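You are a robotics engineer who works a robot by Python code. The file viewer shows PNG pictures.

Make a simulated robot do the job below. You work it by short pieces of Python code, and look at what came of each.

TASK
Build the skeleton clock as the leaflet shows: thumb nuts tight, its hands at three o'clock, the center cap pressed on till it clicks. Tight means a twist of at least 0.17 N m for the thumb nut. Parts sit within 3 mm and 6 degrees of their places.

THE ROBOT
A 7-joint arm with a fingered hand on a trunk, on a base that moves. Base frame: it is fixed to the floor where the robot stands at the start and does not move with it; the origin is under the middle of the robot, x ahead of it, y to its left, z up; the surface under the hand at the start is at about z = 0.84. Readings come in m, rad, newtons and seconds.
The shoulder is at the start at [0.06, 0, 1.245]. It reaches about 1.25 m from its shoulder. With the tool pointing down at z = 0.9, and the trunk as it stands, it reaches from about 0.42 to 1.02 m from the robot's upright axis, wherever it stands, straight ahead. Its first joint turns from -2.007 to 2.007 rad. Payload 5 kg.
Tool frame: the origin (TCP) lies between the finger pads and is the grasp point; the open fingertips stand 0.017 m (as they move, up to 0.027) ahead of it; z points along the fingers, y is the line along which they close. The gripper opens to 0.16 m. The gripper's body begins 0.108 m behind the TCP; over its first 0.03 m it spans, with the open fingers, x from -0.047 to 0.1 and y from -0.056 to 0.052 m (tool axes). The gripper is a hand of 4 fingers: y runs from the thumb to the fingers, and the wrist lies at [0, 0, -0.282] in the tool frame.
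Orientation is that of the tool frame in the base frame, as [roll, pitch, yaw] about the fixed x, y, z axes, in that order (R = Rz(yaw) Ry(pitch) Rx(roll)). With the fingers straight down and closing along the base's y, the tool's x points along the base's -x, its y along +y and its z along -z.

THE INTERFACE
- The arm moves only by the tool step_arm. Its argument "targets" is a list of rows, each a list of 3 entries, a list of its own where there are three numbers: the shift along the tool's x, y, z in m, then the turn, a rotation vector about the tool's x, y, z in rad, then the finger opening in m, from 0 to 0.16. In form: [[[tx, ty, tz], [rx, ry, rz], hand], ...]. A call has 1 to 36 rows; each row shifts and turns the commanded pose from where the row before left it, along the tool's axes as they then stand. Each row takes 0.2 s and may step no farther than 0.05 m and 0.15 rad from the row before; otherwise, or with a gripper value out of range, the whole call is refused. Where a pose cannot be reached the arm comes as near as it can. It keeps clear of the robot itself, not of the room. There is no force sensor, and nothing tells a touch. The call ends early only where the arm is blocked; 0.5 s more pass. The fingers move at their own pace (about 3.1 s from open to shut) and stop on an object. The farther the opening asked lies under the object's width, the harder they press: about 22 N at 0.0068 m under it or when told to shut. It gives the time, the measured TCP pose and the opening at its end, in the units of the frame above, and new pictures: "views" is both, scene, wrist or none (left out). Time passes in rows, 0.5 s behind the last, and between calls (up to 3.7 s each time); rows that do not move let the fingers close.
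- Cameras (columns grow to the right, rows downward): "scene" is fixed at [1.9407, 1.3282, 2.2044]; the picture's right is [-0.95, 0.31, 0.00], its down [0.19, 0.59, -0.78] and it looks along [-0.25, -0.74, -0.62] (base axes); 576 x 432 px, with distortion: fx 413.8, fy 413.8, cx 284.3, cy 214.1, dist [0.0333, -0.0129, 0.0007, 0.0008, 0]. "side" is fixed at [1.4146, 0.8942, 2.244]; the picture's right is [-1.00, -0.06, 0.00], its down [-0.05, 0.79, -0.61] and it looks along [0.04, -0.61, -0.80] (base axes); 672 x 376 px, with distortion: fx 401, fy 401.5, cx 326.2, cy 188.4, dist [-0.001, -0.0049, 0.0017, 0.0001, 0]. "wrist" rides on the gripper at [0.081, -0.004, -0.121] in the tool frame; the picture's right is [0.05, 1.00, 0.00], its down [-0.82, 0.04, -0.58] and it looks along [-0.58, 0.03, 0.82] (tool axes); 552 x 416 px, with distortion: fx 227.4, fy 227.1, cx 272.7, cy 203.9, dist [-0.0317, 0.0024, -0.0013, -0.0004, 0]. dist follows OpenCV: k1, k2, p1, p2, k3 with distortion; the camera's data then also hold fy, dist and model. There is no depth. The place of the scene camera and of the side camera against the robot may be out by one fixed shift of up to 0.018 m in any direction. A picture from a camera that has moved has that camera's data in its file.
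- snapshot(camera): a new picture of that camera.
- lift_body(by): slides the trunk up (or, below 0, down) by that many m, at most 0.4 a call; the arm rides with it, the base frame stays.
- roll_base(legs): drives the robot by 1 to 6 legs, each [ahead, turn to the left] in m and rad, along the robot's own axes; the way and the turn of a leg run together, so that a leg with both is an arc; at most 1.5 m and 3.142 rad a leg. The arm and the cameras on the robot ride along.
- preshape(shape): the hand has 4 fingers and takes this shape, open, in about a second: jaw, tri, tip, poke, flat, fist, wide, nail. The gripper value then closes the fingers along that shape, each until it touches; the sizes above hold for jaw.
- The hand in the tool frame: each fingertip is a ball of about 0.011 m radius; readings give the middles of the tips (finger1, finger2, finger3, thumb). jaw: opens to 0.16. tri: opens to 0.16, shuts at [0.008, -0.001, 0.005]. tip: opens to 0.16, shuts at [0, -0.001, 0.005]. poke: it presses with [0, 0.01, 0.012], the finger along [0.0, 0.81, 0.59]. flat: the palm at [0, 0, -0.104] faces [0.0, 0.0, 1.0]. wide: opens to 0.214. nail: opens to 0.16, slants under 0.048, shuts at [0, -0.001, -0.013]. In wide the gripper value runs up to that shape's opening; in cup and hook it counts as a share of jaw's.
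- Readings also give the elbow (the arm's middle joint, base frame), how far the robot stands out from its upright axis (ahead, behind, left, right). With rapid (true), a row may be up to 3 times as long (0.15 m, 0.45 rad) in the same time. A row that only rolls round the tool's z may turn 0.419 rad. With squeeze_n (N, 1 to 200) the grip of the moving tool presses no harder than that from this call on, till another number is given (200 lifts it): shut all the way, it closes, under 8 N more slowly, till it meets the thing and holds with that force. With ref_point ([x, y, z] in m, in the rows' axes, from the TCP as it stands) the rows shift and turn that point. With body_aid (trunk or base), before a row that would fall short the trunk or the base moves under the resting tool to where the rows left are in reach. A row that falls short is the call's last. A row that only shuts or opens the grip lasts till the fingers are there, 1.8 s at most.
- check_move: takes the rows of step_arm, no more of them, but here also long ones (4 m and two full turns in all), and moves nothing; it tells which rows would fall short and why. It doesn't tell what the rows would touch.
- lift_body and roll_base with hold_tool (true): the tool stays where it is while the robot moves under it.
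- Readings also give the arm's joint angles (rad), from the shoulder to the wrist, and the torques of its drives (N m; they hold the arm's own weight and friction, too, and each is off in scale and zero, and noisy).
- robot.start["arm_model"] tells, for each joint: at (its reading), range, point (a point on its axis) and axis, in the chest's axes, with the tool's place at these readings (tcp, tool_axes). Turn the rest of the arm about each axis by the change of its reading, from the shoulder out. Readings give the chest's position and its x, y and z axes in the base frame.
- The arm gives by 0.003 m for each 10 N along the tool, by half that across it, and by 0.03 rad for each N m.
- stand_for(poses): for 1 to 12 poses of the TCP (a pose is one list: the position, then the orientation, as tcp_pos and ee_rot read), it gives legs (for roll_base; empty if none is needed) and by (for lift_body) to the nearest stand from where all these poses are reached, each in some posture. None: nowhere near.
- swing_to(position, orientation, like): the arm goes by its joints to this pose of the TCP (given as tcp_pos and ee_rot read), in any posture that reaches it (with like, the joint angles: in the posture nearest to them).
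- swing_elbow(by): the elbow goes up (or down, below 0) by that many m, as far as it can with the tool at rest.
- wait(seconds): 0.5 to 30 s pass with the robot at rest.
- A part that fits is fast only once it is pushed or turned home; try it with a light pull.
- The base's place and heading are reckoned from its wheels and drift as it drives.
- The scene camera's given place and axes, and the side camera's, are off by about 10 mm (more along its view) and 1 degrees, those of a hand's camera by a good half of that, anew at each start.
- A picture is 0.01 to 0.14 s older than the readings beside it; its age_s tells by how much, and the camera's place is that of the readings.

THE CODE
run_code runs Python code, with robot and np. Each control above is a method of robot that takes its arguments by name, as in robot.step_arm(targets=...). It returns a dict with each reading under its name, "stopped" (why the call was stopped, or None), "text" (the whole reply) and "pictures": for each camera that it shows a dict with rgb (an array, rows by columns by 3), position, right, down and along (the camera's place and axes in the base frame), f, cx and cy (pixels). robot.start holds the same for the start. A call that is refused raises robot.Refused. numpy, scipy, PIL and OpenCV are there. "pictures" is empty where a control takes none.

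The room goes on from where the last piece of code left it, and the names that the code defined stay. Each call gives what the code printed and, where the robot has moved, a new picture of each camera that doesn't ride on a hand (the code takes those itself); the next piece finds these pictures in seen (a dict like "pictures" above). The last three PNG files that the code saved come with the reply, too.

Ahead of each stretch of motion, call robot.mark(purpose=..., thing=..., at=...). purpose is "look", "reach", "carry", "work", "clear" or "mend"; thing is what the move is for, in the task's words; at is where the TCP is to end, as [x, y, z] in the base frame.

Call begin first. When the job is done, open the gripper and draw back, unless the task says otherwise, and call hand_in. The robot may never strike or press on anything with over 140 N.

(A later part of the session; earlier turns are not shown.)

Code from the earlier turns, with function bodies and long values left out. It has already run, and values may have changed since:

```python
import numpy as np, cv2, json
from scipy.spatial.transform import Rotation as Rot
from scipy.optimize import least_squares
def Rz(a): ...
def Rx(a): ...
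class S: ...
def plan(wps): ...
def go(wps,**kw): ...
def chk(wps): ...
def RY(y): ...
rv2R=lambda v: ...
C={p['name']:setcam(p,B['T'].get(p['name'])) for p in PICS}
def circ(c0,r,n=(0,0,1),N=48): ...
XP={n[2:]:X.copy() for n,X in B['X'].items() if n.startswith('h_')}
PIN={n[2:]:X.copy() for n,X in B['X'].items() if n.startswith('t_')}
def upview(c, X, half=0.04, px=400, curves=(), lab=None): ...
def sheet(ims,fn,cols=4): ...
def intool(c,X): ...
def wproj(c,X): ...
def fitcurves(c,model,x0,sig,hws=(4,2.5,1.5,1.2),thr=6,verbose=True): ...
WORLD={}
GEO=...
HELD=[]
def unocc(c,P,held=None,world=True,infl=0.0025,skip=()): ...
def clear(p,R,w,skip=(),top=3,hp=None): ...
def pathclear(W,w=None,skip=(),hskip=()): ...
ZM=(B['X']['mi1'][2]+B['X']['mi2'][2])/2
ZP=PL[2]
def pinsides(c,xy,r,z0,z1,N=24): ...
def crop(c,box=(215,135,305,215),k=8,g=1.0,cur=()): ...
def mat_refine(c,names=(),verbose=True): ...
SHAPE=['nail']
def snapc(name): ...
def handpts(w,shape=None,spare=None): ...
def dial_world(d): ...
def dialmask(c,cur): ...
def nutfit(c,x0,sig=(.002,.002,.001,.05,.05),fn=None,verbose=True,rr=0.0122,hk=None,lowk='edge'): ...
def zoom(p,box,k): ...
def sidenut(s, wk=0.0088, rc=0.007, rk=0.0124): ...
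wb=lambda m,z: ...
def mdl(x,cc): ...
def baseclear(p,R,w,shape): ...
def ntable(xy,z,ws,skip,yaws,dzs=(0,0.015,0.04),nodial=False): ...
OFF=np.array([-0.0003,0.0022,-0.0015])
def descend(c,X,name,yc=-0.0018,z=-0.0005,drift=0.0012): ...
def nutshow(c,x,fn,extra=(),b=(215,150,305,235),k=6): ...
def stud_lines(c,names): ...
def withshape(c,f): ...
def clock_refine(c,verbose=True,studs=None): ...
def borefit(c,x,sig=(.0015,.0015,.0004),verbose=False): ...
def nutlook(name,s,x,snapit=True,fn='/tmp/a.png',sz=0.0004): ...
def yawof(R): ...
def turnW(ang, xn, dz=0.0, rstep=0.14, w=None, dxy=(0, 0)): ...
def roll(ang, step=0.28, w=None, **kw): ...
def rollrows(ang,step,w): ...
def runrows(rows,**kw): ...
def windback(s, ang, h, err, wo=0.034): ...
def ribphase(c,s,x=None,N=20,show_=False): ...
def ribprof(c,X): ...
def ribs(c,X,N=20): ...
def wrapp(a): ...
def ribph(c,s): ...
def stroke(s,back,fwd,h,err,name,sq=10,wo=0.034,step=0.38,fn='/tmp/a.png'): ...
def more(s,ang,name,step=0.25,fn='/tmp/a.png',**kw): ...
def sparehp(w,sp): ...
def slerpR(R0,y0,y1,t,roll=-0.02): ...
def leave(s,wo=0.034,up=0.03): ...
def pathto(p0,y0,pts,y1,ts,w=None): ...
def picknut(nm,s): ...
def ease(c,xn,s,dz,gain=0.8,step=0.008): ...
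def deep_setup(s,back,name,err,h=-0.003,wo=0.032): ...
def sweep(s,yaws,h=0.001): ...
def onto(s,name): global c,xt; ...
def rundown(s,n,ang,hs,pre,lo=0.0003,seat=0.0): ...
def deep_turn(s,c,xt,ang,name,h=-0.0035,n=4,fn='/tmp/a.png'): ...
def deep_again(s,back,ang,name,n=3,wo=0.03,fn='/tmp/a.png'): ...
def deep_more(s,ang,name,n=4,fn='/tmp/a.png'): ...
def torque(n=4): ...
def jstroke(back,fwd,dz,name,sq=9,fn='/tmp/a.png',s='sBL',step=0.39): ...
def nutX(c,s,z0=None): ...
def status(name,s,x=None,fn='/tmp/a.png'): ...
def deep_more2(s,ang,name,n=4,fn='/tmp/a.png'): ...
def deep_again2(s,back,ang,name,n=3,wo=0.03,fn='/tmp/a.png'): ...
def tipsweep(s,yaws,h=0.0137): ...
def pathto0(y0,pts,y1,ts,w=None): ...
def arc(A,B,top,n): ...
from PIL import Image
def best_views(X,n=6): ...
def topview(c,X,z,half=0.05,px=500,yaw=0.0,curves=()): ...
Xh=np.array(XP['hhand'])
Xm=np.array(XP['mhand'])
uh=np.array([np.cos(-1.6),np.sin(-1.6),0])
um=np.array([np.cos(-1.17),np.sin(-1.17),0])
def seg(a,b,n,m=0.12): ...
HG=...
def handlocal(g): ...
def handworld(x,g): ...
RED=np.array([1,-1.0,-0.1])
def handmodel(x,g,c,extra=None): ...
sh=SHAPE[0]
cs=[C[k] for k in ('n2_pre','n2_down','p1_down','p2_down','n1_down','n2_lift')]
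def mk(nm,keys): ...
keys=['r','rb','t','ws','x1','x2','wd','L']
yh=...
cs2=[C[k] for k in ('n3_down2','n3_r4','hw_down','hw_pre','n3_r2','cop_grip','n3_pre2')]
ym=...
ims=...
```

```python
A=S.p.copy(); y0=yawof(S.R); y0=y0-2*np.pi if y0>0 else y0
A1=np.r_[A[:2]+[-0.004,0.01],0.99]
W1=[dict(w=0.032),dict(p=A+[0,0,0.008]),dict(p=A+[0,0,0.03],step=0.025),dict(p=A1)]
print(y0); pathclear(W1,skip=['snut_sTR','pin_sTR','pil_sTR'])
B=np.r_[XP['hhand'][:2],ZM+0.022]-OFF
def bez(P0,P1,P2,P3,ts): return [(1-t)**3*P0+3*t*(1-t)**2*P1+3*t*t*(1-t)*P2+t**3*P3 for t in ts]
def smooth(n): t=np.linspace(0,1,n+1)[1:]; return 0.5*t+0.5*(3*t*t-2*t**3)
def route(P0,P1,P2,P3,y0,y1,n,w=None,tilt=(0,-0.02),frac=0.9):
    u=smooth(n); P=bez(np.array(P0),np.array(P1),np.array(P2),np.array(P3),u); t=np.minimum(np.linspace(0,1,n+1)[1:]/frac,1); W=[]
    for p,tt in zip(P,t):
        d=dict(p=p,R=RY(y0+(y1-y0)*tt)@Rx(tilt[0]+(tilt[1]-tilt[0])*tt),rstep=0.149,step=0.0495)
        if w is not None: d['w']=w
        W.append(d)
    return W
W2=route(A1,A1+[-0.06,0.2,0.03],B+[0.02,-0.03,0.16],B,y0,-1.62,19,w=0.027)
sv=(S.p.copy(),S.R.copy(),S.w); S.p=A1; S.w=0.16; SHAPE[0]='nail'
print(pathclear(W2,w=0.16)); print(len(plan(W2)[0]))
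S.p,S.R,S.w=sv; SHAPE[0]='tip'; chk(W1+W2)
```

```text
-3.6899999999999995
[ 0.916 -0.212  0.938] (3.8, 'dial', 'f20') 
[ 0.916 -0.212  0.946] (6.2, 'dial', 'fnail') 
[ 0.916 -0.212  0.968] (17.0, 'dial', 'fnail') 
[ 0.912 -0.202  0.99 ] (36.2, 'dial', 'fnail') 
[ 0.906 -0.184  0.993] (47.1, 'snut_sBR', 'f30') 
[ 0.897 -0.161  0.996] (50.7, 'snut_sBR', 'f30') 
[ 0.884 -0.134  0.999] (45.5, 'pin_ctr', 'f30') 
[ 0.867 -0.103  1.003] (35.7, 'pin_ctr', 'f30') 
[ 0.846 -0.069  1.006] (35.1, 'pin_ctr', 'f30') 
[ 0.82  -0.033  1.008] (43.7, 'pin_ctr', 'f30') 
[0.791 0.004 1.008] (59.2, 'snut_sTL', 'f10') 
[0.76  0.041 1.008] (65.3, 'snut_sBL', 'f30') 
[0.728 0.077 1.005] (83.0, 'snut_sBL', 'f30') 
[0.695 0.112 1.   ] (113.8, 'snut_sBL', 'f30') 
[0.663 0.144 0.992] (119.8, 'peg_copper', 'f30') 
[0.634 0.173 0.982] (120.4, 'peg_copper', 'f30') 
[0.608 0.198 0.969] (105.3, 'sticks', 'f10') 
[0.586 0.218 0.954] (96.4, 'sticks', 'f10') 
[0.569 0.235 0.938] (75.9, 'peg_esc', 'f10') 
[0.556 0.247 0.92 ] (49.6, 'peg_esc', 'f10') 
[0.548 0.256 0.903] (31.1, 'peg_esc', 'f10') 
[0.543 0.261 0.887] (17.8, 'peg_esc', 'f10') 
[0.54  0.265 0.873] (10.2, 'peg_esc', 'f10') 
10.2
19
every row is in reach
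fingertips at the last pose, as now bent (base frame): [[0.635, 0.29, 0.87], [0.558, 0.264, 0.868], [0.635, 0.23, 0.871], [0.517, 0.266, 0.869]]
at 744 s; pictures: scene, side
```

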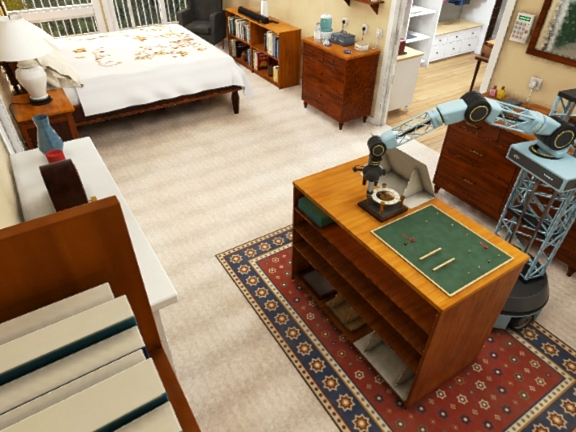

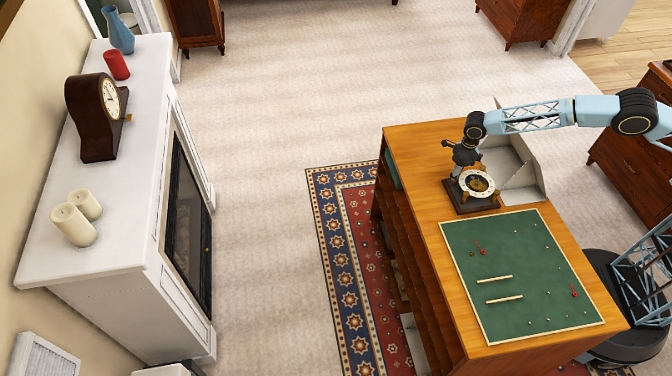

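```python
robot.mark(purpose='clear',thing='thumb nut (far right)',at=[float(v) for v in A1])
go(W1)
robot.mark(purpose='reach',thing='hour hand',at=[float(XP['hhand'][0]),float(XP['hhand'][1]),float(ZM)])
r=robot.preshape(shape='nail'); S.last=r; S.w=0.16; SHAPE[0]='nail'
r=go(W2); print(r['fingertips'])
c=mat_refine(snapc('hh_pre'))
def handfit(c,nm,x0,sig=(.002,.002,.0003,.05,1e-4,1e-4),extra=None,verbose=True,hws=(3,2,1.5,1.2)):
    return fitcurves(c,lambda x:handmodel(x,HG[nm],c,extra),x0,sig,hws=hws,verbose=verbose)
xh=handfit(c,'hhand',np.r_[XP['hhand'],-1.62,0,0]); print('in tool',np.round(intool(c,xh[:3])*1e3,1),'tcp above mat',(c['T'][0][2]-ZM)*1e3)
b=(205,100,345,240); sheet([crop(c,b,4,1.2,handworld(xh,HG['hhand'])),crop(c,b,4,1.2)],'/tmp/a.png',2)
Image.fromarray(cv2.resize(c['rgb'],None,fx=2,fy=2,interpolation=cv2.INTER_CUBIC)).save('/tmp/b.png')
```

```text
t 745.7 tcp [0.9151, -0.2016, 0.9905] err mm [2.8 0.5 0.5] rot [-0.002  0.002  0.003] w 0.0331 stop None
t 750.9 tcp [0.5387, 0.2656, 0.8743] err mm [-1.3  1.   1.6] rot [-0.001 -0.002  0.001] w 0.0279 stop None
[[0.0298, 0.1252, -0.0141], [-0.0004, 0.0238, -0.0108], [-0.0302, 0.1249, -0.0149], [0.0002, -0.0264, -0.0137]]
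refine [ 0.14 -0.53 -0.11] [-0.1 -0.   0. ] pts {} lines [2, 0, 0, 23] med 0.08
fit [ 0.5396  0.2667  0.8584 -1.6194  0.      0.    ] sd [0.0001 0.0002 0.0004 0.0021 0.0001 0.0001] n [25, 42, 10, 4, 10, 10, 4, 10] med px 0.11
in tool [ 0.7  0.2 15.8] tcp above mat 25.03026972832123
at 751 s; pictures: scene, side, a.png, b.png
```

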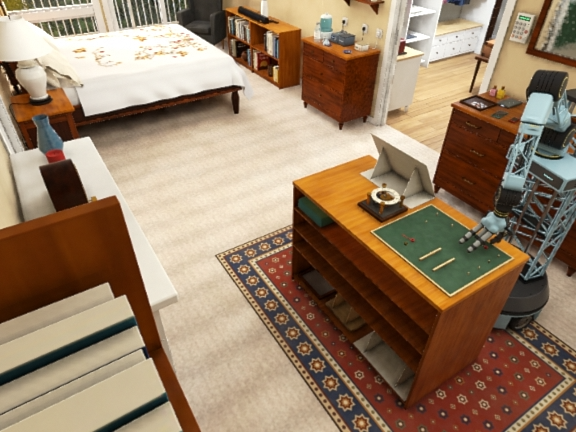

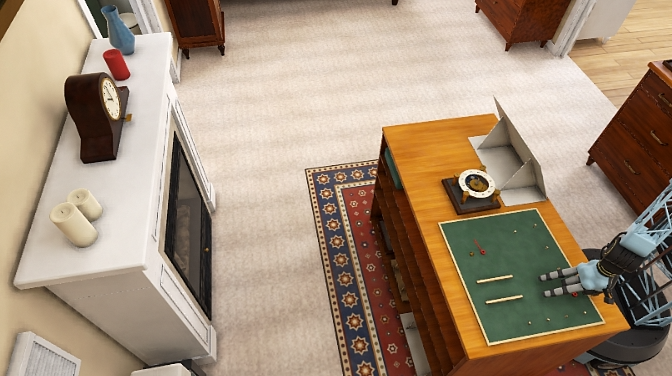

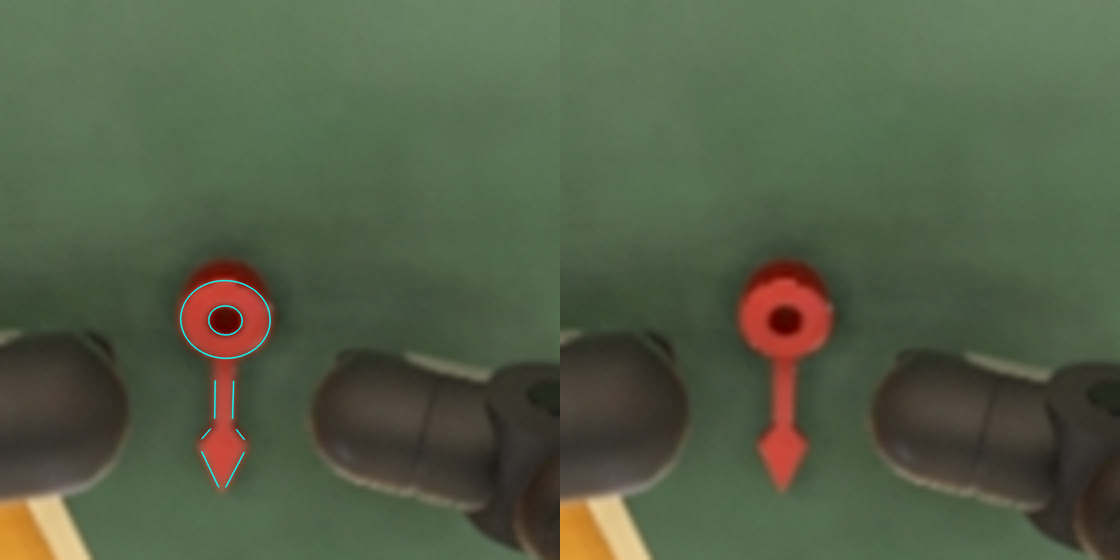

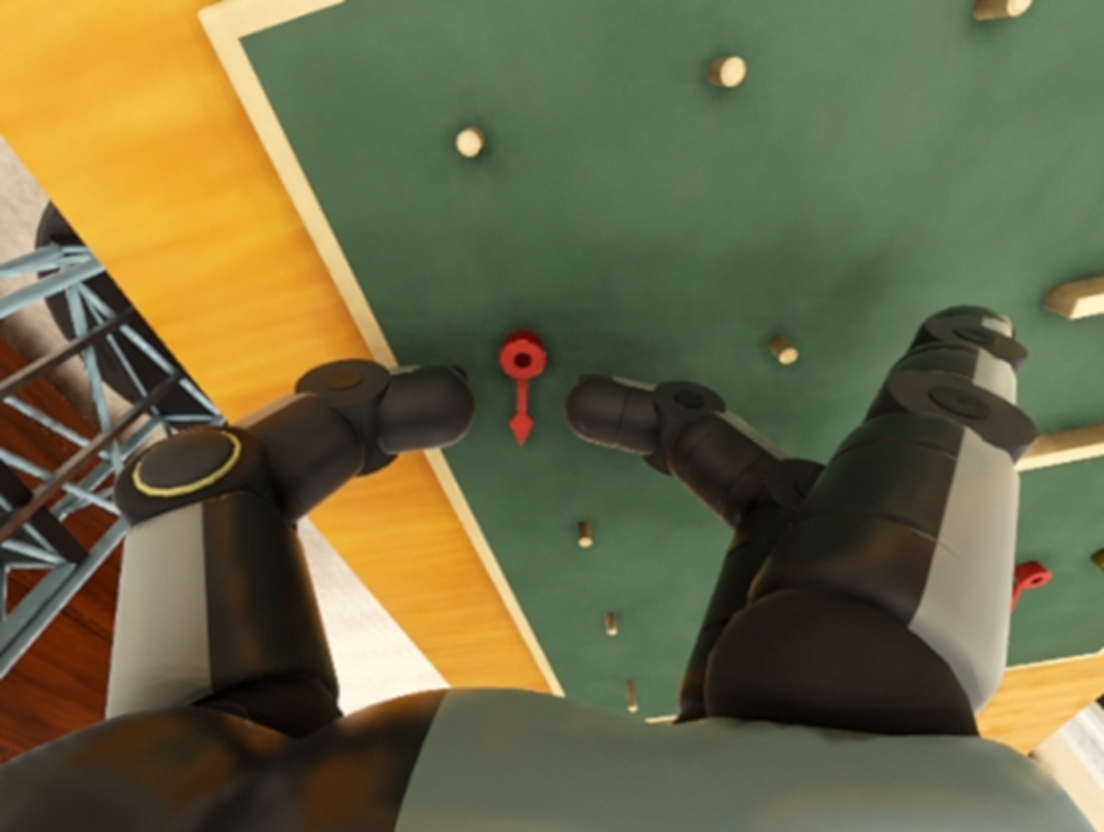

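```python
c=descend(c,xh[:3],'hh_down',yc=-0.001,z=0.0005,drift=0.0006)
xh=handfit(c,'hhand',xh); print('in tool',np.round(intool(c,xh[:3])*1e3,1),'tcp above mat',(c['T'][0][2]-ZM)*1e3)
b=(215,150,335,270); sheet([crop(c,b,5,1.2,handworld(xh,HG['hhand'])),crop(c,b,5,1.2)],'/tmp/a.png',2)
```

```text
t 751.8 tcp [0.5397, 0.2654, 0.848] err mm [-1.8  0.9 -0.2] rot [-0.001  0.     0.001] w 0.028 stop None
[[0.0298, 0.1252, -0.0141], [-0.0004, 0.0238, -0.0108], [-0.0302, 0.1249, -0.0149], [0.0002, -0.0264, -0.0137]]
refine [-0.15 -0.01  0.09] [-0.2 -0.  -0.4] pts {} lines [1, 0, 0, 18] med 0.13
fit [ 0.5391  0.2667  0.8575 -1.6177  0.      0.    ] sd [0.0001 0.0003 0.0004 0.002  0.0001 0.0001] n [25, 43, 10, 4, 10, 10, 4, 10] med px 0.11
in tool [ 0.8 -0.9 -9. ] tcp above mat -0.5826826841449639
at 752 s; pictures: scene, side, a.png
```

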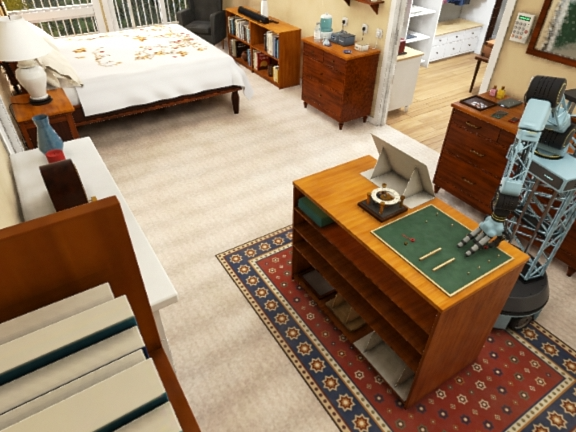

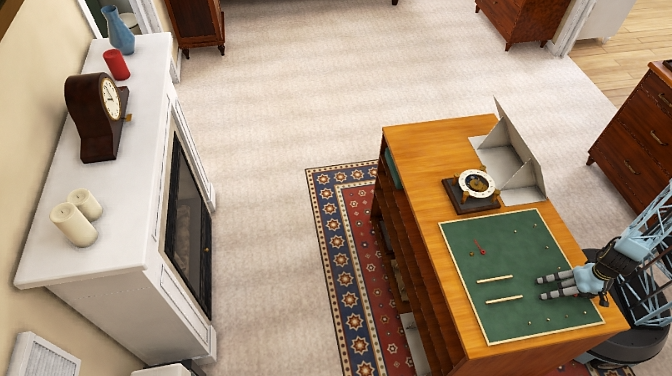

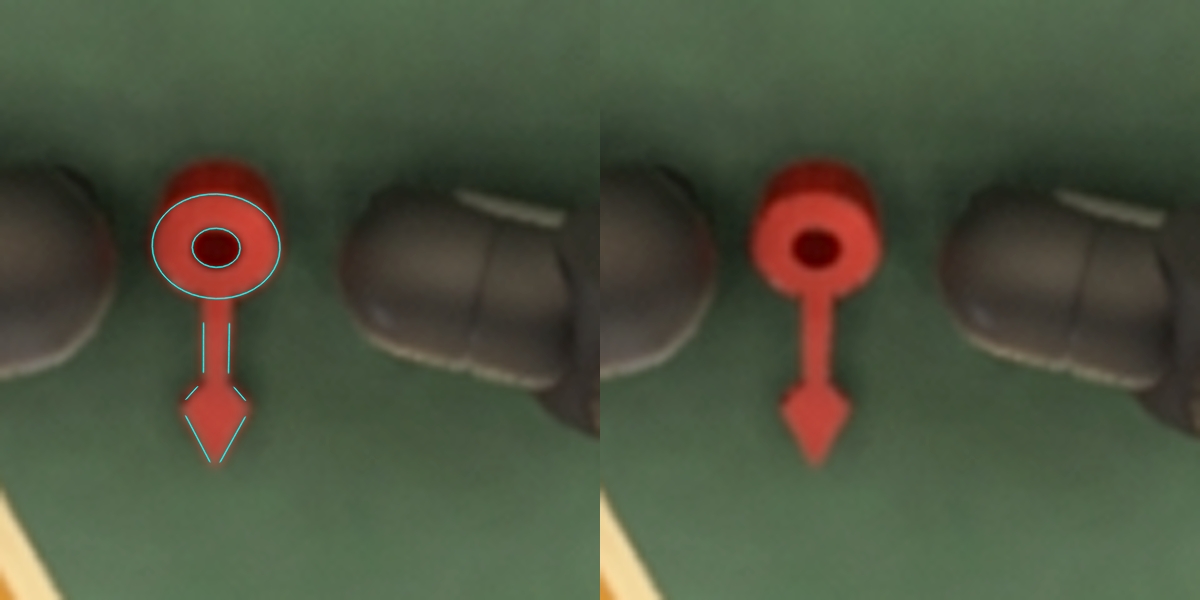

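```python
r=runrows([[[0.0006,0,0.0002],[0,0,0],0.0],[[0,0,0],[0,0,0],0.0],[[0,0,0],[0,0,0],0.0]],squeeze_n=5); print(r['fingertips'])
c=mat_refine(snapc('hh_grip'))
xg=handfit(c,'hhand',xh,sig=(.002,.002,.0005,.05,0.05,0.05)); print('in tool',np.round(intool(c,xg[:3])*1e3,1),'tcp above mat',(c['T'][0][2]-ZM)*1e3)
sheet([crop(c,b,5,1.2,handworld(xg,HG['hhand'])),crop(c,b,5,1.2)],'/tmp/a.png',2)
```

```text
t 753.0 tcp [0.5404, 0.2665, 0.8492] err mm [-1.2  1.4  1.2] rot [-0.001  0.     0.001] w 0.0125 stop None
[[0.0294, 0.1245, -0.0142], [-0.0001, 0.015, -0.0122], [-0.0298, 0.1244, -0.0144], [-0.0006, -0.021, -0.0142]]
refine [ 0.13 -0.65 -0.13] [-0.4 -0.1 -0.5] pts {} lines [1, 0, 0, 17] med 0.2
fit [ 0.5386  0.2668  0.8583 -1.5897  0.024   0.0062] sd [0.0001 0.0008 0.0012 0.0041 0.0171 0.0091] n [25, 19, 10, 4, 10, 10, 4, 10] med px 0.09
in tool [ 0.1 -1.8 -9.3] tcp above mat -0.11873990173216775
at 753 s; pictures: scene, side, a.png
```

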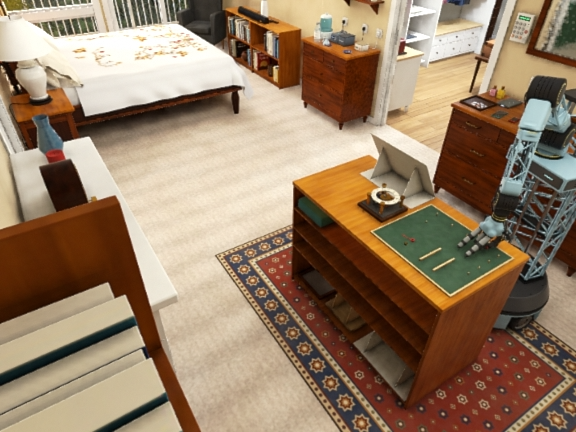

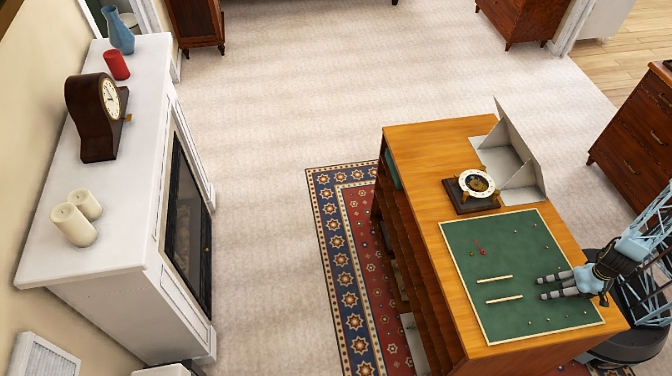

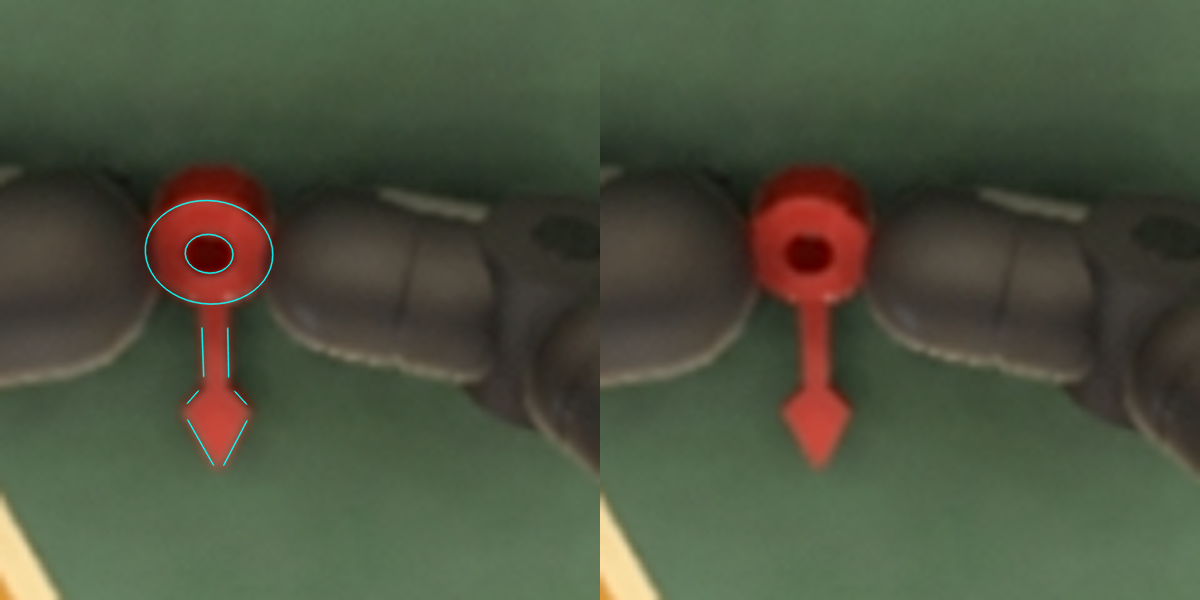

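```python
robot.mark(purpose='carry',thing='hour hand',at=[float(PIN['ctr'][0]),float(PIN['ctr'][1]),float(ZP+0.060)])
r=go([dict(p=S.p+[0,0,0.032],step=0.008)]); print(r['fingertips'])
for k in ('hhand','hptr'): WORLD.pop(k,None)
def toworld(c,xt):
    # xt: top centre in tool, then heading/tilts given as a rotation in the tool frame
    return xt
def handpose(x): return x[:3],Rz(x[3])@rv2R(np.array([x[4],x[5],0.]))
def handx(p,R):
    # inverse of handpose
    n=R[:,2]; best=least_squares(lambda y:Rot.from_matrix((Rz(y[0])@rv2R(np.array([y[1],y[2],0.]))).T@R).as_rotvec(),[np.arctan2(R[1,0],R[0,0]),0,0]).x
    return np.r_[p,best]
def carry_x(c0,x,c1):
    p,R=handpose(x); p0,R0=c0['T']; p1,R1=c1['T']; return handx(p1+R1@(R0.T@(p-p0)),R1@R0.T@R)
c1=mat_refine(snapc('hh_lift')); x1=handfit(c1,'hhand',carry_x(c,xg,c1),sig=(.002,.002,.0005,.05,0.05,0.1))
print('in tool',np.round(intool(c1,x1[:3])*1e3,1),'tcp above mat',(c1['T'][0][2]-ZM)*1e3)
sheet([crop(c1,b,5,1.2,handworld(x1,HG['hhand'])),crop(c1,b,5,1.2)],'/tmp/a.png',2)
```

```text
t 754.3 tcp [0.541, 0.2666, 0.8796] err mm [-0.6  1.5 -0.4] rot [-0.001 -0.002  0.001] w 0.008 stop None
[[0.0304, 0.101, 0.0023], [-0.0002, 0.0116, -0.012], [-0.0299, 0.0996, 0.0017], [0.0001, -0.0189, -0.0146]]
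refine [-0.33 -1.44  0.18] [-0.4 -0.1  0.1] pts {} lines [2, 0, 1, 22] med 0.14
fit [ 0.5378  0.2698  0.889  -1.4811  0.3508  0.0114] sd [0.0001 0.0004 0.0006 0.0066 0.0216 0.0064] n [16, 18, 9, 4, 8, 10, 4, 9] med px 0.16
in tool [ 3.5 -3.  -9.1] tcp above mat 30.771587242908517
at 754 s; pictures: scene, side, a.png
```

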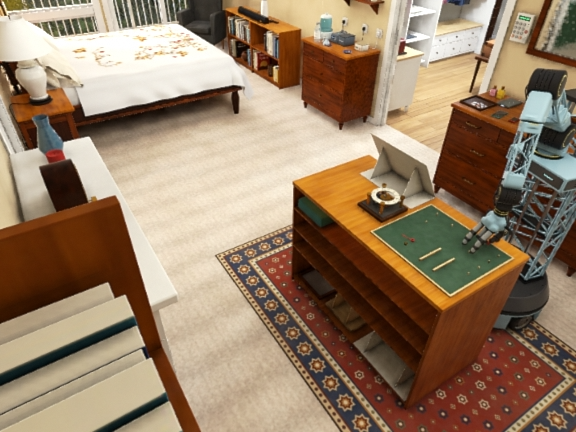

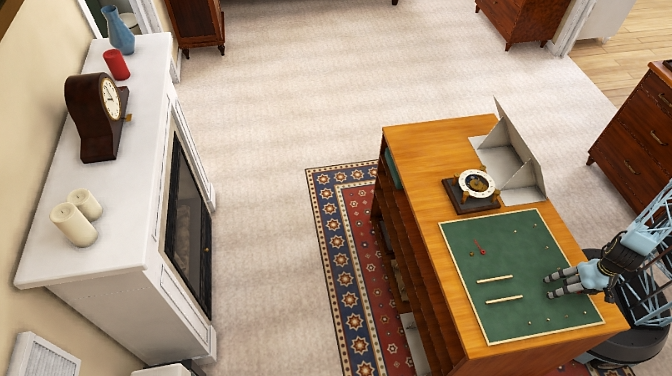

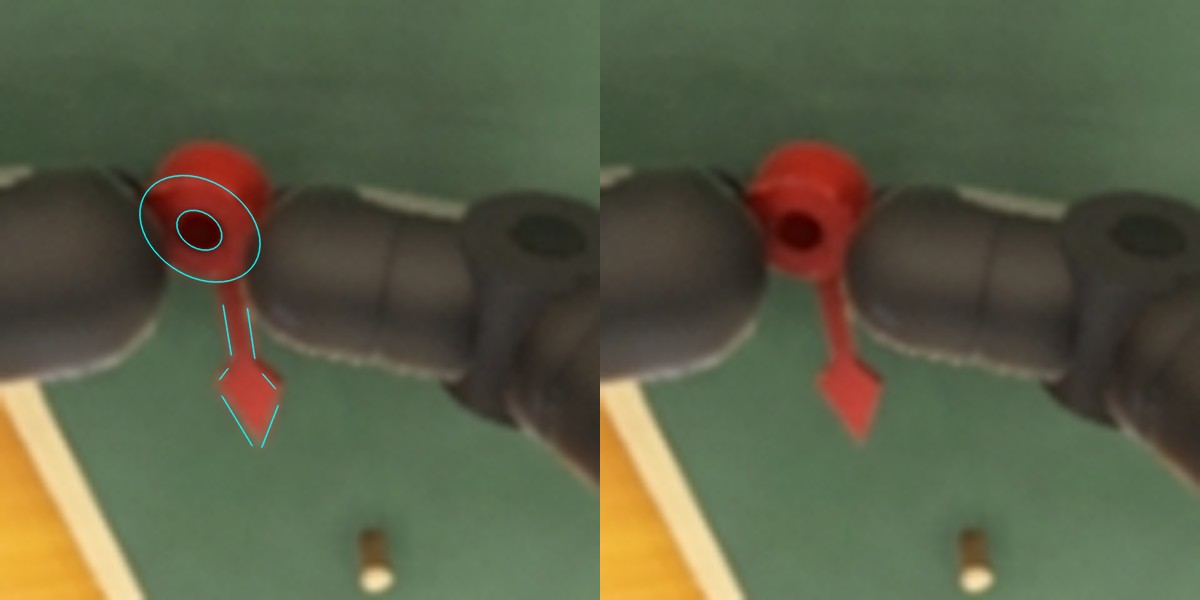

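```python
def sidelines(x,g,c):
    p,R=handpose(x); n=R[:,2]; out=[]
    # bottom rim, the part that faces the camera
    P=p+circ([0,0,-g['H']],g['r'],N=48)@R.T; d=c['position']-p; d=d-n*(d@n); d/=np.linalg.norm(d)
    m=((P-(p-n*g['H']))@d>g['r']*0.35)&unocc(c,P,held=[],world=False,infl=0.001)
    return [(P,tuple(RED),m)]
def handfit2(c,nm,x0,sig,extra=None,verbose=True,hws=(3,2,1.5,1.2),rim=True):
    def m(x):
        L=handmodel(x,HG[nm],c,extra)
        if not rim: L[1]=(L[1][0],L[1][1],L[1][2]&False)
        return L+sidelines(x,HG[nm],c)
    return fitcurves(c,m,x0,sig,hws=hws,verbose=verbose,thr=4)
def handcurves(x,nm):
    p,R=handpose(x); g=HG[nm]; return handworld(x,g)+[p+circ([0,0,-g['H']],g['r'],N=48)@R.T]
ims=[]
for dz in (0,-0.004):
    x0=x1.copy(); x0[2]+=dz; x0[:2]+=dz*(-0.62)*np.array([np.cos(-1.62),np.sin(-1.62)]); x0[4]=0.2
    x2=handfit2(c1,'hhand',x0,(.003,.003,.004,.1,0.2,0.2),rim=False); print('in tool',np.round(intool(c1,x2[:3])*1e3,1))
    ims.append(crop(c1,(225,165,295,250),7,1.5,handcurves(x2,'hhand')))
sheet(ims+[crop(c1,(225,165,295,250),7,1.7)],'/tmp/a.png',3)
```

```text
fit [ 0.5374  0.2646  0.8815 -1.4337  0.1737  0.0011] sd [0.0001 0.0005 0.0008 0.0035 0.0176 0.0084] n [16, 0, 9, 4, 10, 10, 4, 10, 19] med px 0.08
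in tool [-1.7 -3.3 -1.7]
fit [ 0.5374  0.2647  0.8816 -1.434   0.1741  0.0014] sd [0.0001 0.0005 0.0008 0.0035 0.0177 0.0085] n [16, 0, 9, 4, 10, 10, 4, 10, 19] med px 0.07
in tool [-1.7 -3.3 -1.7]
at 754 s; pictures: a.png
```

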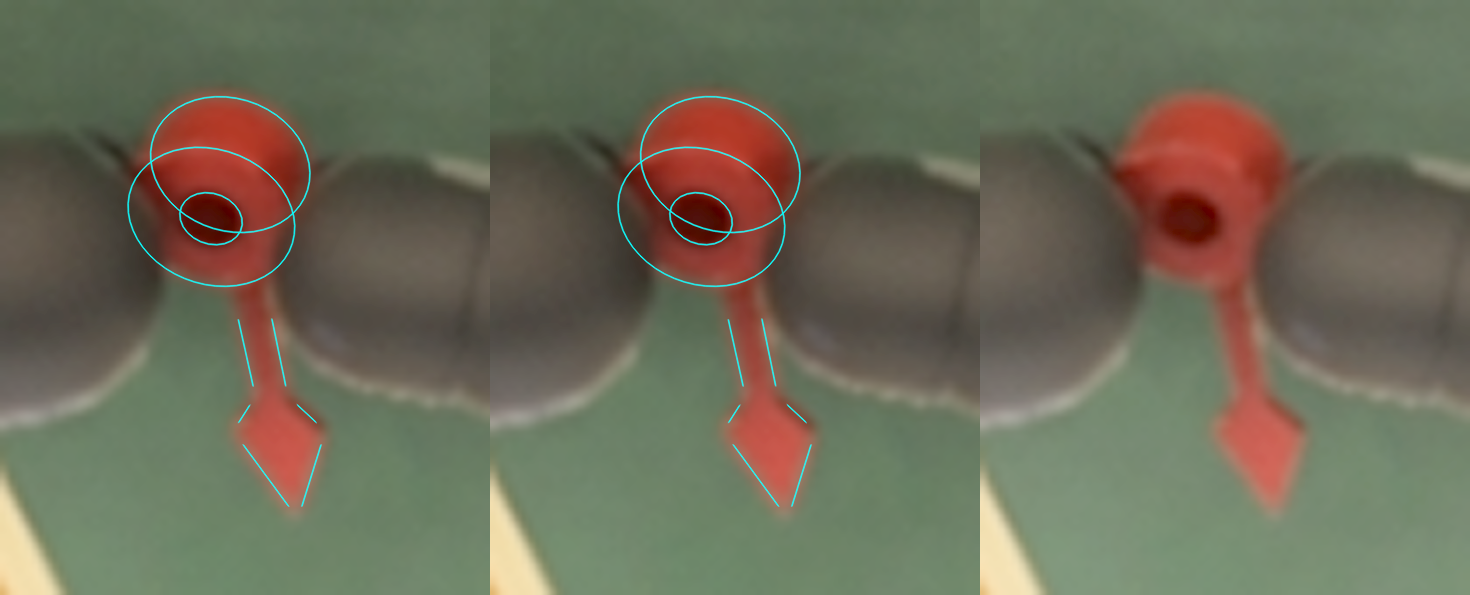

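```python
r=robot.wait(seconds=1.5); S.last=r; print(r['width'],r['fingertips'])
c2=mat_refine(snapc('hh_lift2')); x3=handfit2(c2,'hhand',carry_x(c1,x2,c2),(.003,.003,.004,.1,0.2,0.2),rim=False); print('in tool',np.round(intool(c2,x3[:3])*1e3,1))
sheet([crop(c1,(225,165,295,250),7,1.7),crop(c2,(225,165,295,250),7,1.7),crop(c2,(225,165,295,250),7,1.5,handcurves(x3,'hhand'))],'/tmp/a.png',3)
```

```text
0.008 [[0.0304, 0.101, 0.0023], [-0.0002, 0.0116, -0.012], [-0.0299, 0.0996, 0.0017], [0.0001, -0.0189, -0.0146]]
refine [-0.5  -0.17  0.4 ] [-0.2 -0.2 -0.1] pts {} lines [0, 0, 1, 23] med 0.19
fit [ 0.5371  0.2654  0.882  -1.4345  0.1756 -0.0006] sd [0.0001 0.0005 0.0008 0.0035 0.0174 0.0084] n [16, 0, 9, 4, 10, 10, 4, 10, 19] med px 0.07
in tool [-1.8 -3.3 -1.4]
at 756 s; pictures: scene, side, a.png
```

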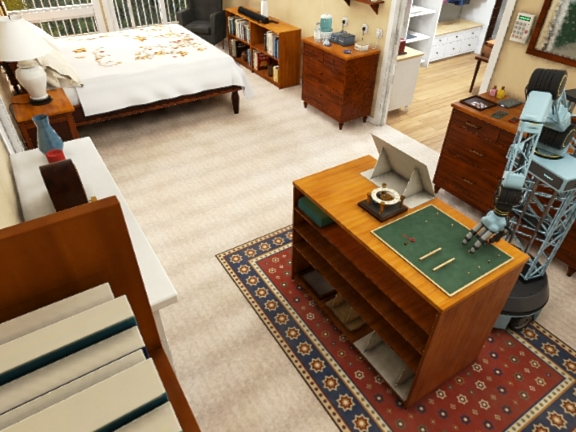

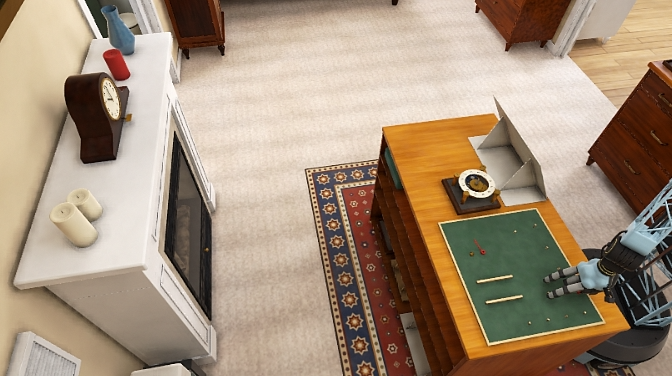

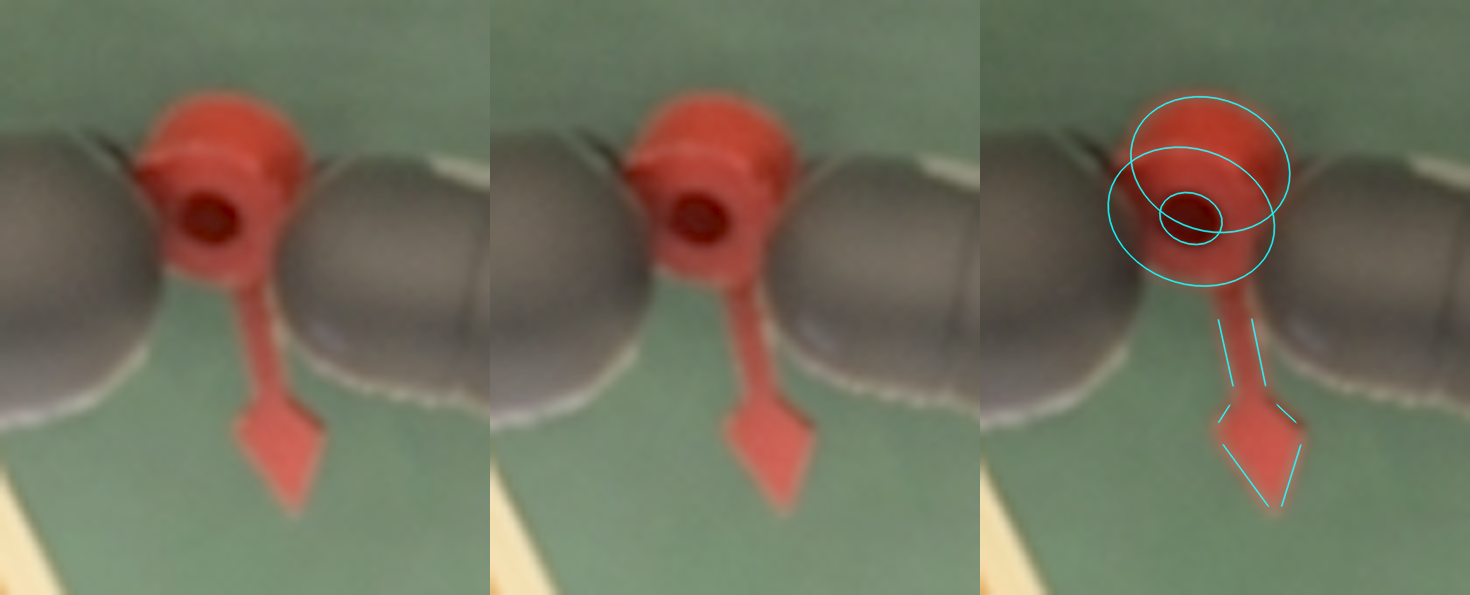

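```python
for k in ('hh_pre','hh_down','hh_grip'):
    for rim in (False,True):
        cc=C[k]; xx=handfit2(cc,'hhand',np.r_[XP['hhand'],-1.61,0,0],(.003,.003,.004,.1,0.2,0.2),rim=rim,verbose=False); print(k,rim,np.round((xx[:3]-XP['hhand'])*1e3,2),np.round(xx[3:],3),'in tool',np.round(intool(cc,xx[:3])*1e3,1))
for cc,x_ in ((c1,x2),(c2,x3)):
    xx=handfit2(cc,'hhand',x_,(.003,.003,.004,.1,0.2,0.2),rim=True,verbose=True,hws=(1.5,1.2)); print('in tool',np.round(intool(cc,xx[:3])*1e3,1))
```

```text
hh_pre False [-0.27 -2.66 -4.19] [-1.619 -0.004 -0.028] in tool [-1.9  0.1 20.2]
hh_pre True [-0.25 -1.64 -2.42] [-1.621  0.012 -0.023] in tool [-0.9  0.1 18.5]
hh_down False [-0.74 -2.25 -3.42] [-1.621  0.012 -0.014] in tool [-1.3 -1.  -6.2]
hh_down True [-0.75 -2.07 -3.36] [-1.618  0.005 -0.018] in tool [-1.1 -1.  -6.2]
hh_grip False [-1.19 -1.76 -2.12] [-1.588  0.015 -0.003] in tool [-1.6 -1.8 -7. ]
hh_grip True [-1.19 -1.85 -2.38] [-1.589  0.019 -0.01 ] in tool [-1.7 -1.8 -6.8]
fit [ 0.5373  0.2642  0.8806 -1.4323  0.1806 -0.0104] sd [0.0001 0.0005 0.0008 0.0034 0.0166 0.0081] n [16, 12, 9, 4, 10, 10, 4, 10, 19] med px 0.09
in tool [-2.2 -3.4 -0.7]
fit [ 0.5371  0.265   0.8811 -1.4323  0.1779 -0.0113] sd [0.0001 0.0004 0.0008 0.0033 0.0165 0.0078] n [16, 12, 9, 4, 10, 10, 4, 10, 19] med px 0.08
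in tool [-2.2 -3.4 -0.5]
at 756 s; pictures: none, as the robot has not moved
```

```python
def heldfit(c,nm,xt,Rt,sz=0.0002,verbose=True,extra=None,sig=(.0015,.0015,0.1,0.08,0.08),rim=False):
    # pose in the tool frame: xt top centre, Rt part axes in the tool
    p,R=c['T']
    def X(y): return handx(p+R@y[:3],R@Rt@Rz(y[3])@rv2R(np.array([y[4],y[5],0.])))
    def m(y):
        x=X(y); L=handmodel(x,HG[nm],c,extra)
        if not rim: L[1]=(L[1][0],L[1][1],L[1][2]&False)
        return L+sidelines(x,HG[nm],c)
    y=fitcurves(c,m,np.r_[xt,0,0,0],[sig[0],sig[1],sz,*sig[2:]],hws=(2.5,1.5,1.2),verbose=False,thr=4)
    x=X(y); Rt1=Rt@Rz(y[3])@rv2R(np.array([y[4],y[5],0.]))
    if verbose: print('top in tool',np.round(y[:3]*1e3,2),'change',np.round(y[3:],3),'world heading,roll,pitch',np.round(x[3:],3),'n',[int(d[4].sum()) for d in fitcurves.D])
    return y[:3],Rt1,x
def handx(p,R):
    n=R[:,2]; ax=np.cross([0,0,1.],n); s=np.linalg.norm(ax); v=ax/(s+1e-12)*np.arctan2(s,n[2]); Q=rv2R(v).T@R; h=np.arctan2(Q[1,0],Q[0,0]); vl=Rz(-h)@v
    return np.r_[p,h,vl[:2]]
Rt=c2['T'][1].T@handpose(x3)[1]
xt,Rt,xw=heldfit(c2,'hhand',np.array([0,-0.0033,-0.0043]),Rt,sz=0.00005)
xt_g,Rt_g,_=heldfit(C['hh_grip'],'hhand',np.array([0,-0.0018,-0.0092]),C['hh_grip']['T'][1].T@Rz(-1.59),sz=0.00005)
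def partpose(xt,Rt,H,bottom,heading,level=1.0):
    R=Rz(heading)@Rt.T
    return np.array(bottom)+[0,0,H]-R@xt,R
for hd in (-1.05,-1.1,-1.13,-1.17,-1.22,-1.317):
    out=[]
    for zb in (0.954,0.94,ZP+0.060):
        p,R=partpose(xt,Rt,0.009,np.r_[PIN['ctr'][:2],zb],hd)
        out+=[clear(p,R,0,skip=['pin_ctr','hourw','cannon'],top=1,hp=handpts(0.008,spare=sp))[0] for sp in (0.1,)]
    print(hd,round(yawof(R),2),np.round(R[:,2],2),out,clear(p,R,0,skip=['pin_ctr','hourw','cannon'],top=1,hp=handpts(0.008,spare=0.124))[0])
```

```text
top in tool [-0.17 -3.17 -4.29] change [-0.005 -0.006  0.023] world heading,roll,pitch [-1.437  0.17   0.023] n [15, 0, 9, 4, 10, 10, 4, 10, 19]
top in tool [-0.28 -1.75 -9.19] change [0.003 0.008 0.014] world heading,roll,pitch [-1.587  0.008  0.014] n [25, 0, 10, 4, 10, 10, 4, 10, 19]
-1.05 -1.24 [-0.11 -0.1  -0.99] [(6.6, 'snut_sTL', 'f10'), (2.3, 'snut_sTL', 'f10'), (-2.2, 'snut_sTL', 'f10')] (4.8, 'dial', 'f20')
-1.1 -1.29 [-0.12 -0.09 -0.99] [(10.4, 'snut_sTL', 'f10'), (6.1, 'snut_sTL', 'f10'), (1.7, 'snut_sTL', 'f10')] (4.8, 'dial', 'f20')
-1.13 -1.32 [-0.12 -0.09 -0.99] [(12.7, 'snut_sTL', 'f10'), (8.5, 'snut_sTL', 'f10'), (4.2, 'snut_sTL', 'f10')] (4.8, 'dial', 'f20')
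-1.17 -1.36 [-0.13 -0.08 -0.99] [(11.2, 'snut_sTR', 'f30'), (7.4, 'snut_sTR', 'f30'), (3.9, 'snut_sTR', 'f30')] (4.8, 'dial', 'f20')
-1.22 -1.41 [-0.13 -0.08 -0.99] [(7.7, 'snut_sTR', 'f30'), (3.6, 'snut_sTR', 'f30'), (-0.1, 'snut_sTR', 'f30')] (4.8, 'dial', 'f20')
-1.317 -1.5 [-0.14 -0.07 -0.99] [(2.5, 'snut_sTR', 'f30'), (-2.7, 'snut_sTR', 'f30'), (-7.0, 'snut_sTR', 'f30')] (4.8, 'dial', 'f20')
at 756 s; pictures: none, as the robot has not moved
```

```python
from scipy.spatial.transform import Slerp
def route2(P1,P2,P3,R1,n,w=None,frac=0.85):
    u=smooth(n); P=bez(S.p.copy(),np.array(P1),np.array(P2),np.array(P3),u); t=np.minimum(np.linspace(0,1,n+1)[1:]/frac,1); rv=Rot.from_matrix(S.R.T@R1).as_rotvec(); W=[]
    for p,tt in zip(P,t):
        d=dict(p=p,R=S.R@rv2R(rv*tt),rstep=0.149,step=0.0495)
        if w is not None: d['w']=w
        W.append(d)
    return W
def partpose(xt,Rt,H,bottom,heading,roll=0.0,pitch=0.0):
    Rp=Rz(heading)@rv2R(np.array([roll,pitch,0.])); R=Rp@Rt.T
    return np.array(bottom)+Rp@[0,0,H]-R@xt,R
def holdhand(nm,xt,Rt):
    g=HG[nm]; HELD[:]=[(xt[0],xt[1],0.008,xt[2],xt[2]+g['H'])]
    for l in np.linspace(0.012,g['L']-0.003,6): q=xt+Rt@[l,0,-g['H']]; HELD.append((q[0],q[1],0.004,q[2]-0.0023,q[2]))
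holdhand('hhand',xt,Rt)
p1,R1=partpose(xt,Rt,0.009,PIN['ctr']+[0,0,0.014],-1.17,roll=0.025,pitch=0.01); p1=p1-OFF
W=route2(S.p+[0.02,-0.01,0.12],p1+[-0.02,0.12,0.1],p1,R1,22)
print(pathclear(W,w=0.008)); chk(W)
```

```text
[0.544 0.264 0.889] (22.2, 'peg_esc', 'f10') (54.1, 'peg_centre', 'held')
[0.547 0.261 0.9  ] (30.0, 'peg_esc', 'f10') (54.6, 'peg_centre', 'held')
[0.553 0.255 0.912] (39.6, 'peg_esc', 'f10') (56.1, 'peg_centre', 'held')
[0.561 0.246 0.926] (51.2, 'peg_esc', 'f10') (59.6, 'peg_centre', 'held')
[0.572 0.233 0.939] (65.4, 'peg_esc', 'f10') (66.7, 'peg_centre', 'held')
[0.586 0.217 0.953] (82.8, 'peg_esc', 'f10') (78.1, 'peg_centre', 'held')
[0.603 0.196 0.967] (96.0, 'sticks', 'f10') (93.7, 'peg_centre', 'held')
[0.622 0.172 0.98 ] (101.2, 'sticks', 'f10') (107.0, 'peg_centre', 'held')
[0.644 0.145 0.991] (107.5, 'sticks', 'f10') (123.5, 'peg_centre', 'held')
[0.666 0.115 1.001] (120.0, 'sticks', 'f10') (141.2, 'peg_blue', 'held')
[0.69  0.083 1.009] (137.2, 'sticks', 'f10') (140.7, 'peg_copper', 'held')
[0.713 0.05  1.015] (139.1, 'leaflet', 'body') (141.9, 'peg_copper', 'held')
[0.736 0.017 1.019] (115.5, 'leaflet', 'body') (117.7, 'snut_sBL', 'held')
[ 0.757 -0.015  1.021] (97.4, 'snut_sTL', 'f30') (96.6, 'snut_sBL', 'held')
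[ 0.776 -0.046  1.02 ] (75.5, 'snut_sTL', 'f30') (84.7, 'snut_sBL', 'held')
[ 0.793 -0.075  1.017] (61.9, 'snut_sTL', 'f30') (80.7, 'snut_sBL', 'held')
[ 0.807 -0.101  1.012] (55.1, 'snut_sTL', 'f30') (62.5, 'pin_ctr', 'held')
[ 0.818 -0.123  1.005] (52.0, 'snut_sTL', 'f30') (47.1, 'pin_ctr', 'held')
[ 0.826 -0.143  0.997] (41.2, 'snut_sTL', 'f10') (38.5, 'pin_ctr', 'held')
[ 0.832 -0.159  0.989] (33.2, 'snut_sTL', 'f10') (30.4, 'pin_ctr', 'held')
[ 0.836 -0.172  0.981] (28.3, 'pin_ctr', 'fnail') (22.4, 'pin_ctr', 'held')
[ 0.838 -0.181  0.974] (20.7, 'pin_ctr', 'fnail') (14.8, 'pin_ctr', 'held')
14.8
every row is in reach
fingertips at the last pose, as now bent (base frame): [[0.93, -0.129, 0.958], [0.852, -0.177, 0.984], [0.942, -0.188, 0.961], [0.822, -0.183, 0.99]]
at 756 s; pictures: scene, side
```

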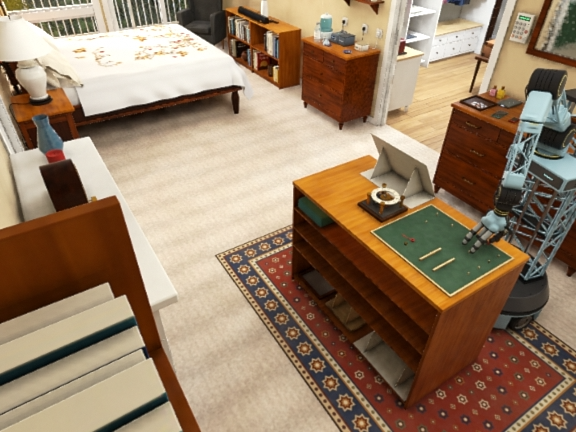

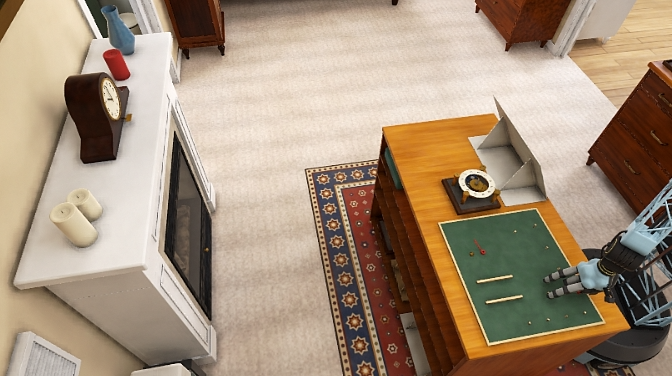

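```python
r=go(W); print(r['fingertips'])
def hlook(name,nm,xt,Rt,snapit=True,box=(225,140,305,250),k=6,zlo=0.06):
    c=clock_refine(snapc(name) if snapit else C[name]); xt,Rt,xw=heldfit(c,nm,xt,Rt,sz=0.00005)
    p,R=handpose(xw); b_=p-R[:,2]*HG[nm]['H']; print('bottom-pin mm',np.round((b_-PIN['ctr'])*1e3,2),'top-pin',np.round((p-PIN['ctr'])[:2]*1e3,2),'bottom above plate',round((b_[2]-ZP)*1e3,1))
    cur=handcurves(xw,nm)+pinsides(c,PIN['ctr'][:2],0.0029,ZP+zlo,PIN['ctr'][2])+[circ(PIN['ctr'],0.0029)]
    sheet([crop(c,box,k,1.3,cur),crop(c,box,k,1.3)],'/tmp/a.png',2); return c,xt,Rt,xw
c,xt,Rt,xw=hlook('hh_hover','hhand',xt,Rt)
Image.fromarray(cv2.resize(c['rgb'],None,fx=2,fy=2,interpolation=cv2.INTER_CUBIC)).save('/tmp/b.png')
```

```text
t 760.7 tcp [0.8389, -0.1802, 0.9729] err mm [ 1.1  1.  -1. ] rot [ 0.001 -0.001 -0.002] w 0.0078 stop None
[[0.0304, 0.101, 0.0023], [-0.0002, 0.0116, -0.012], [-0.0299, 0.0996, 0.0017], [0.0001, -0.0189, -0.0146]]
refine [-0.05 -0.63  0.37] [-0.6  0.5  0.3] pts {} lines [34, 19, 40, 5, 0, 0] med 0.4
top in tool [-0.11 -2.97 -4.28] change [ 0.021 -0.01   0.037] world heading,roll,pitch [-1.149  0.017  0.046] n [16, 0, 3, 4, 10, 10, 4, 10, 19]
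bottom-pin mm [ 0.82 -0.76 14.57] top-pin [ 0.84 -1.2 ] bottom above plate 103.4
at 761 s; pictures: scene, side, a.png, b.png
```

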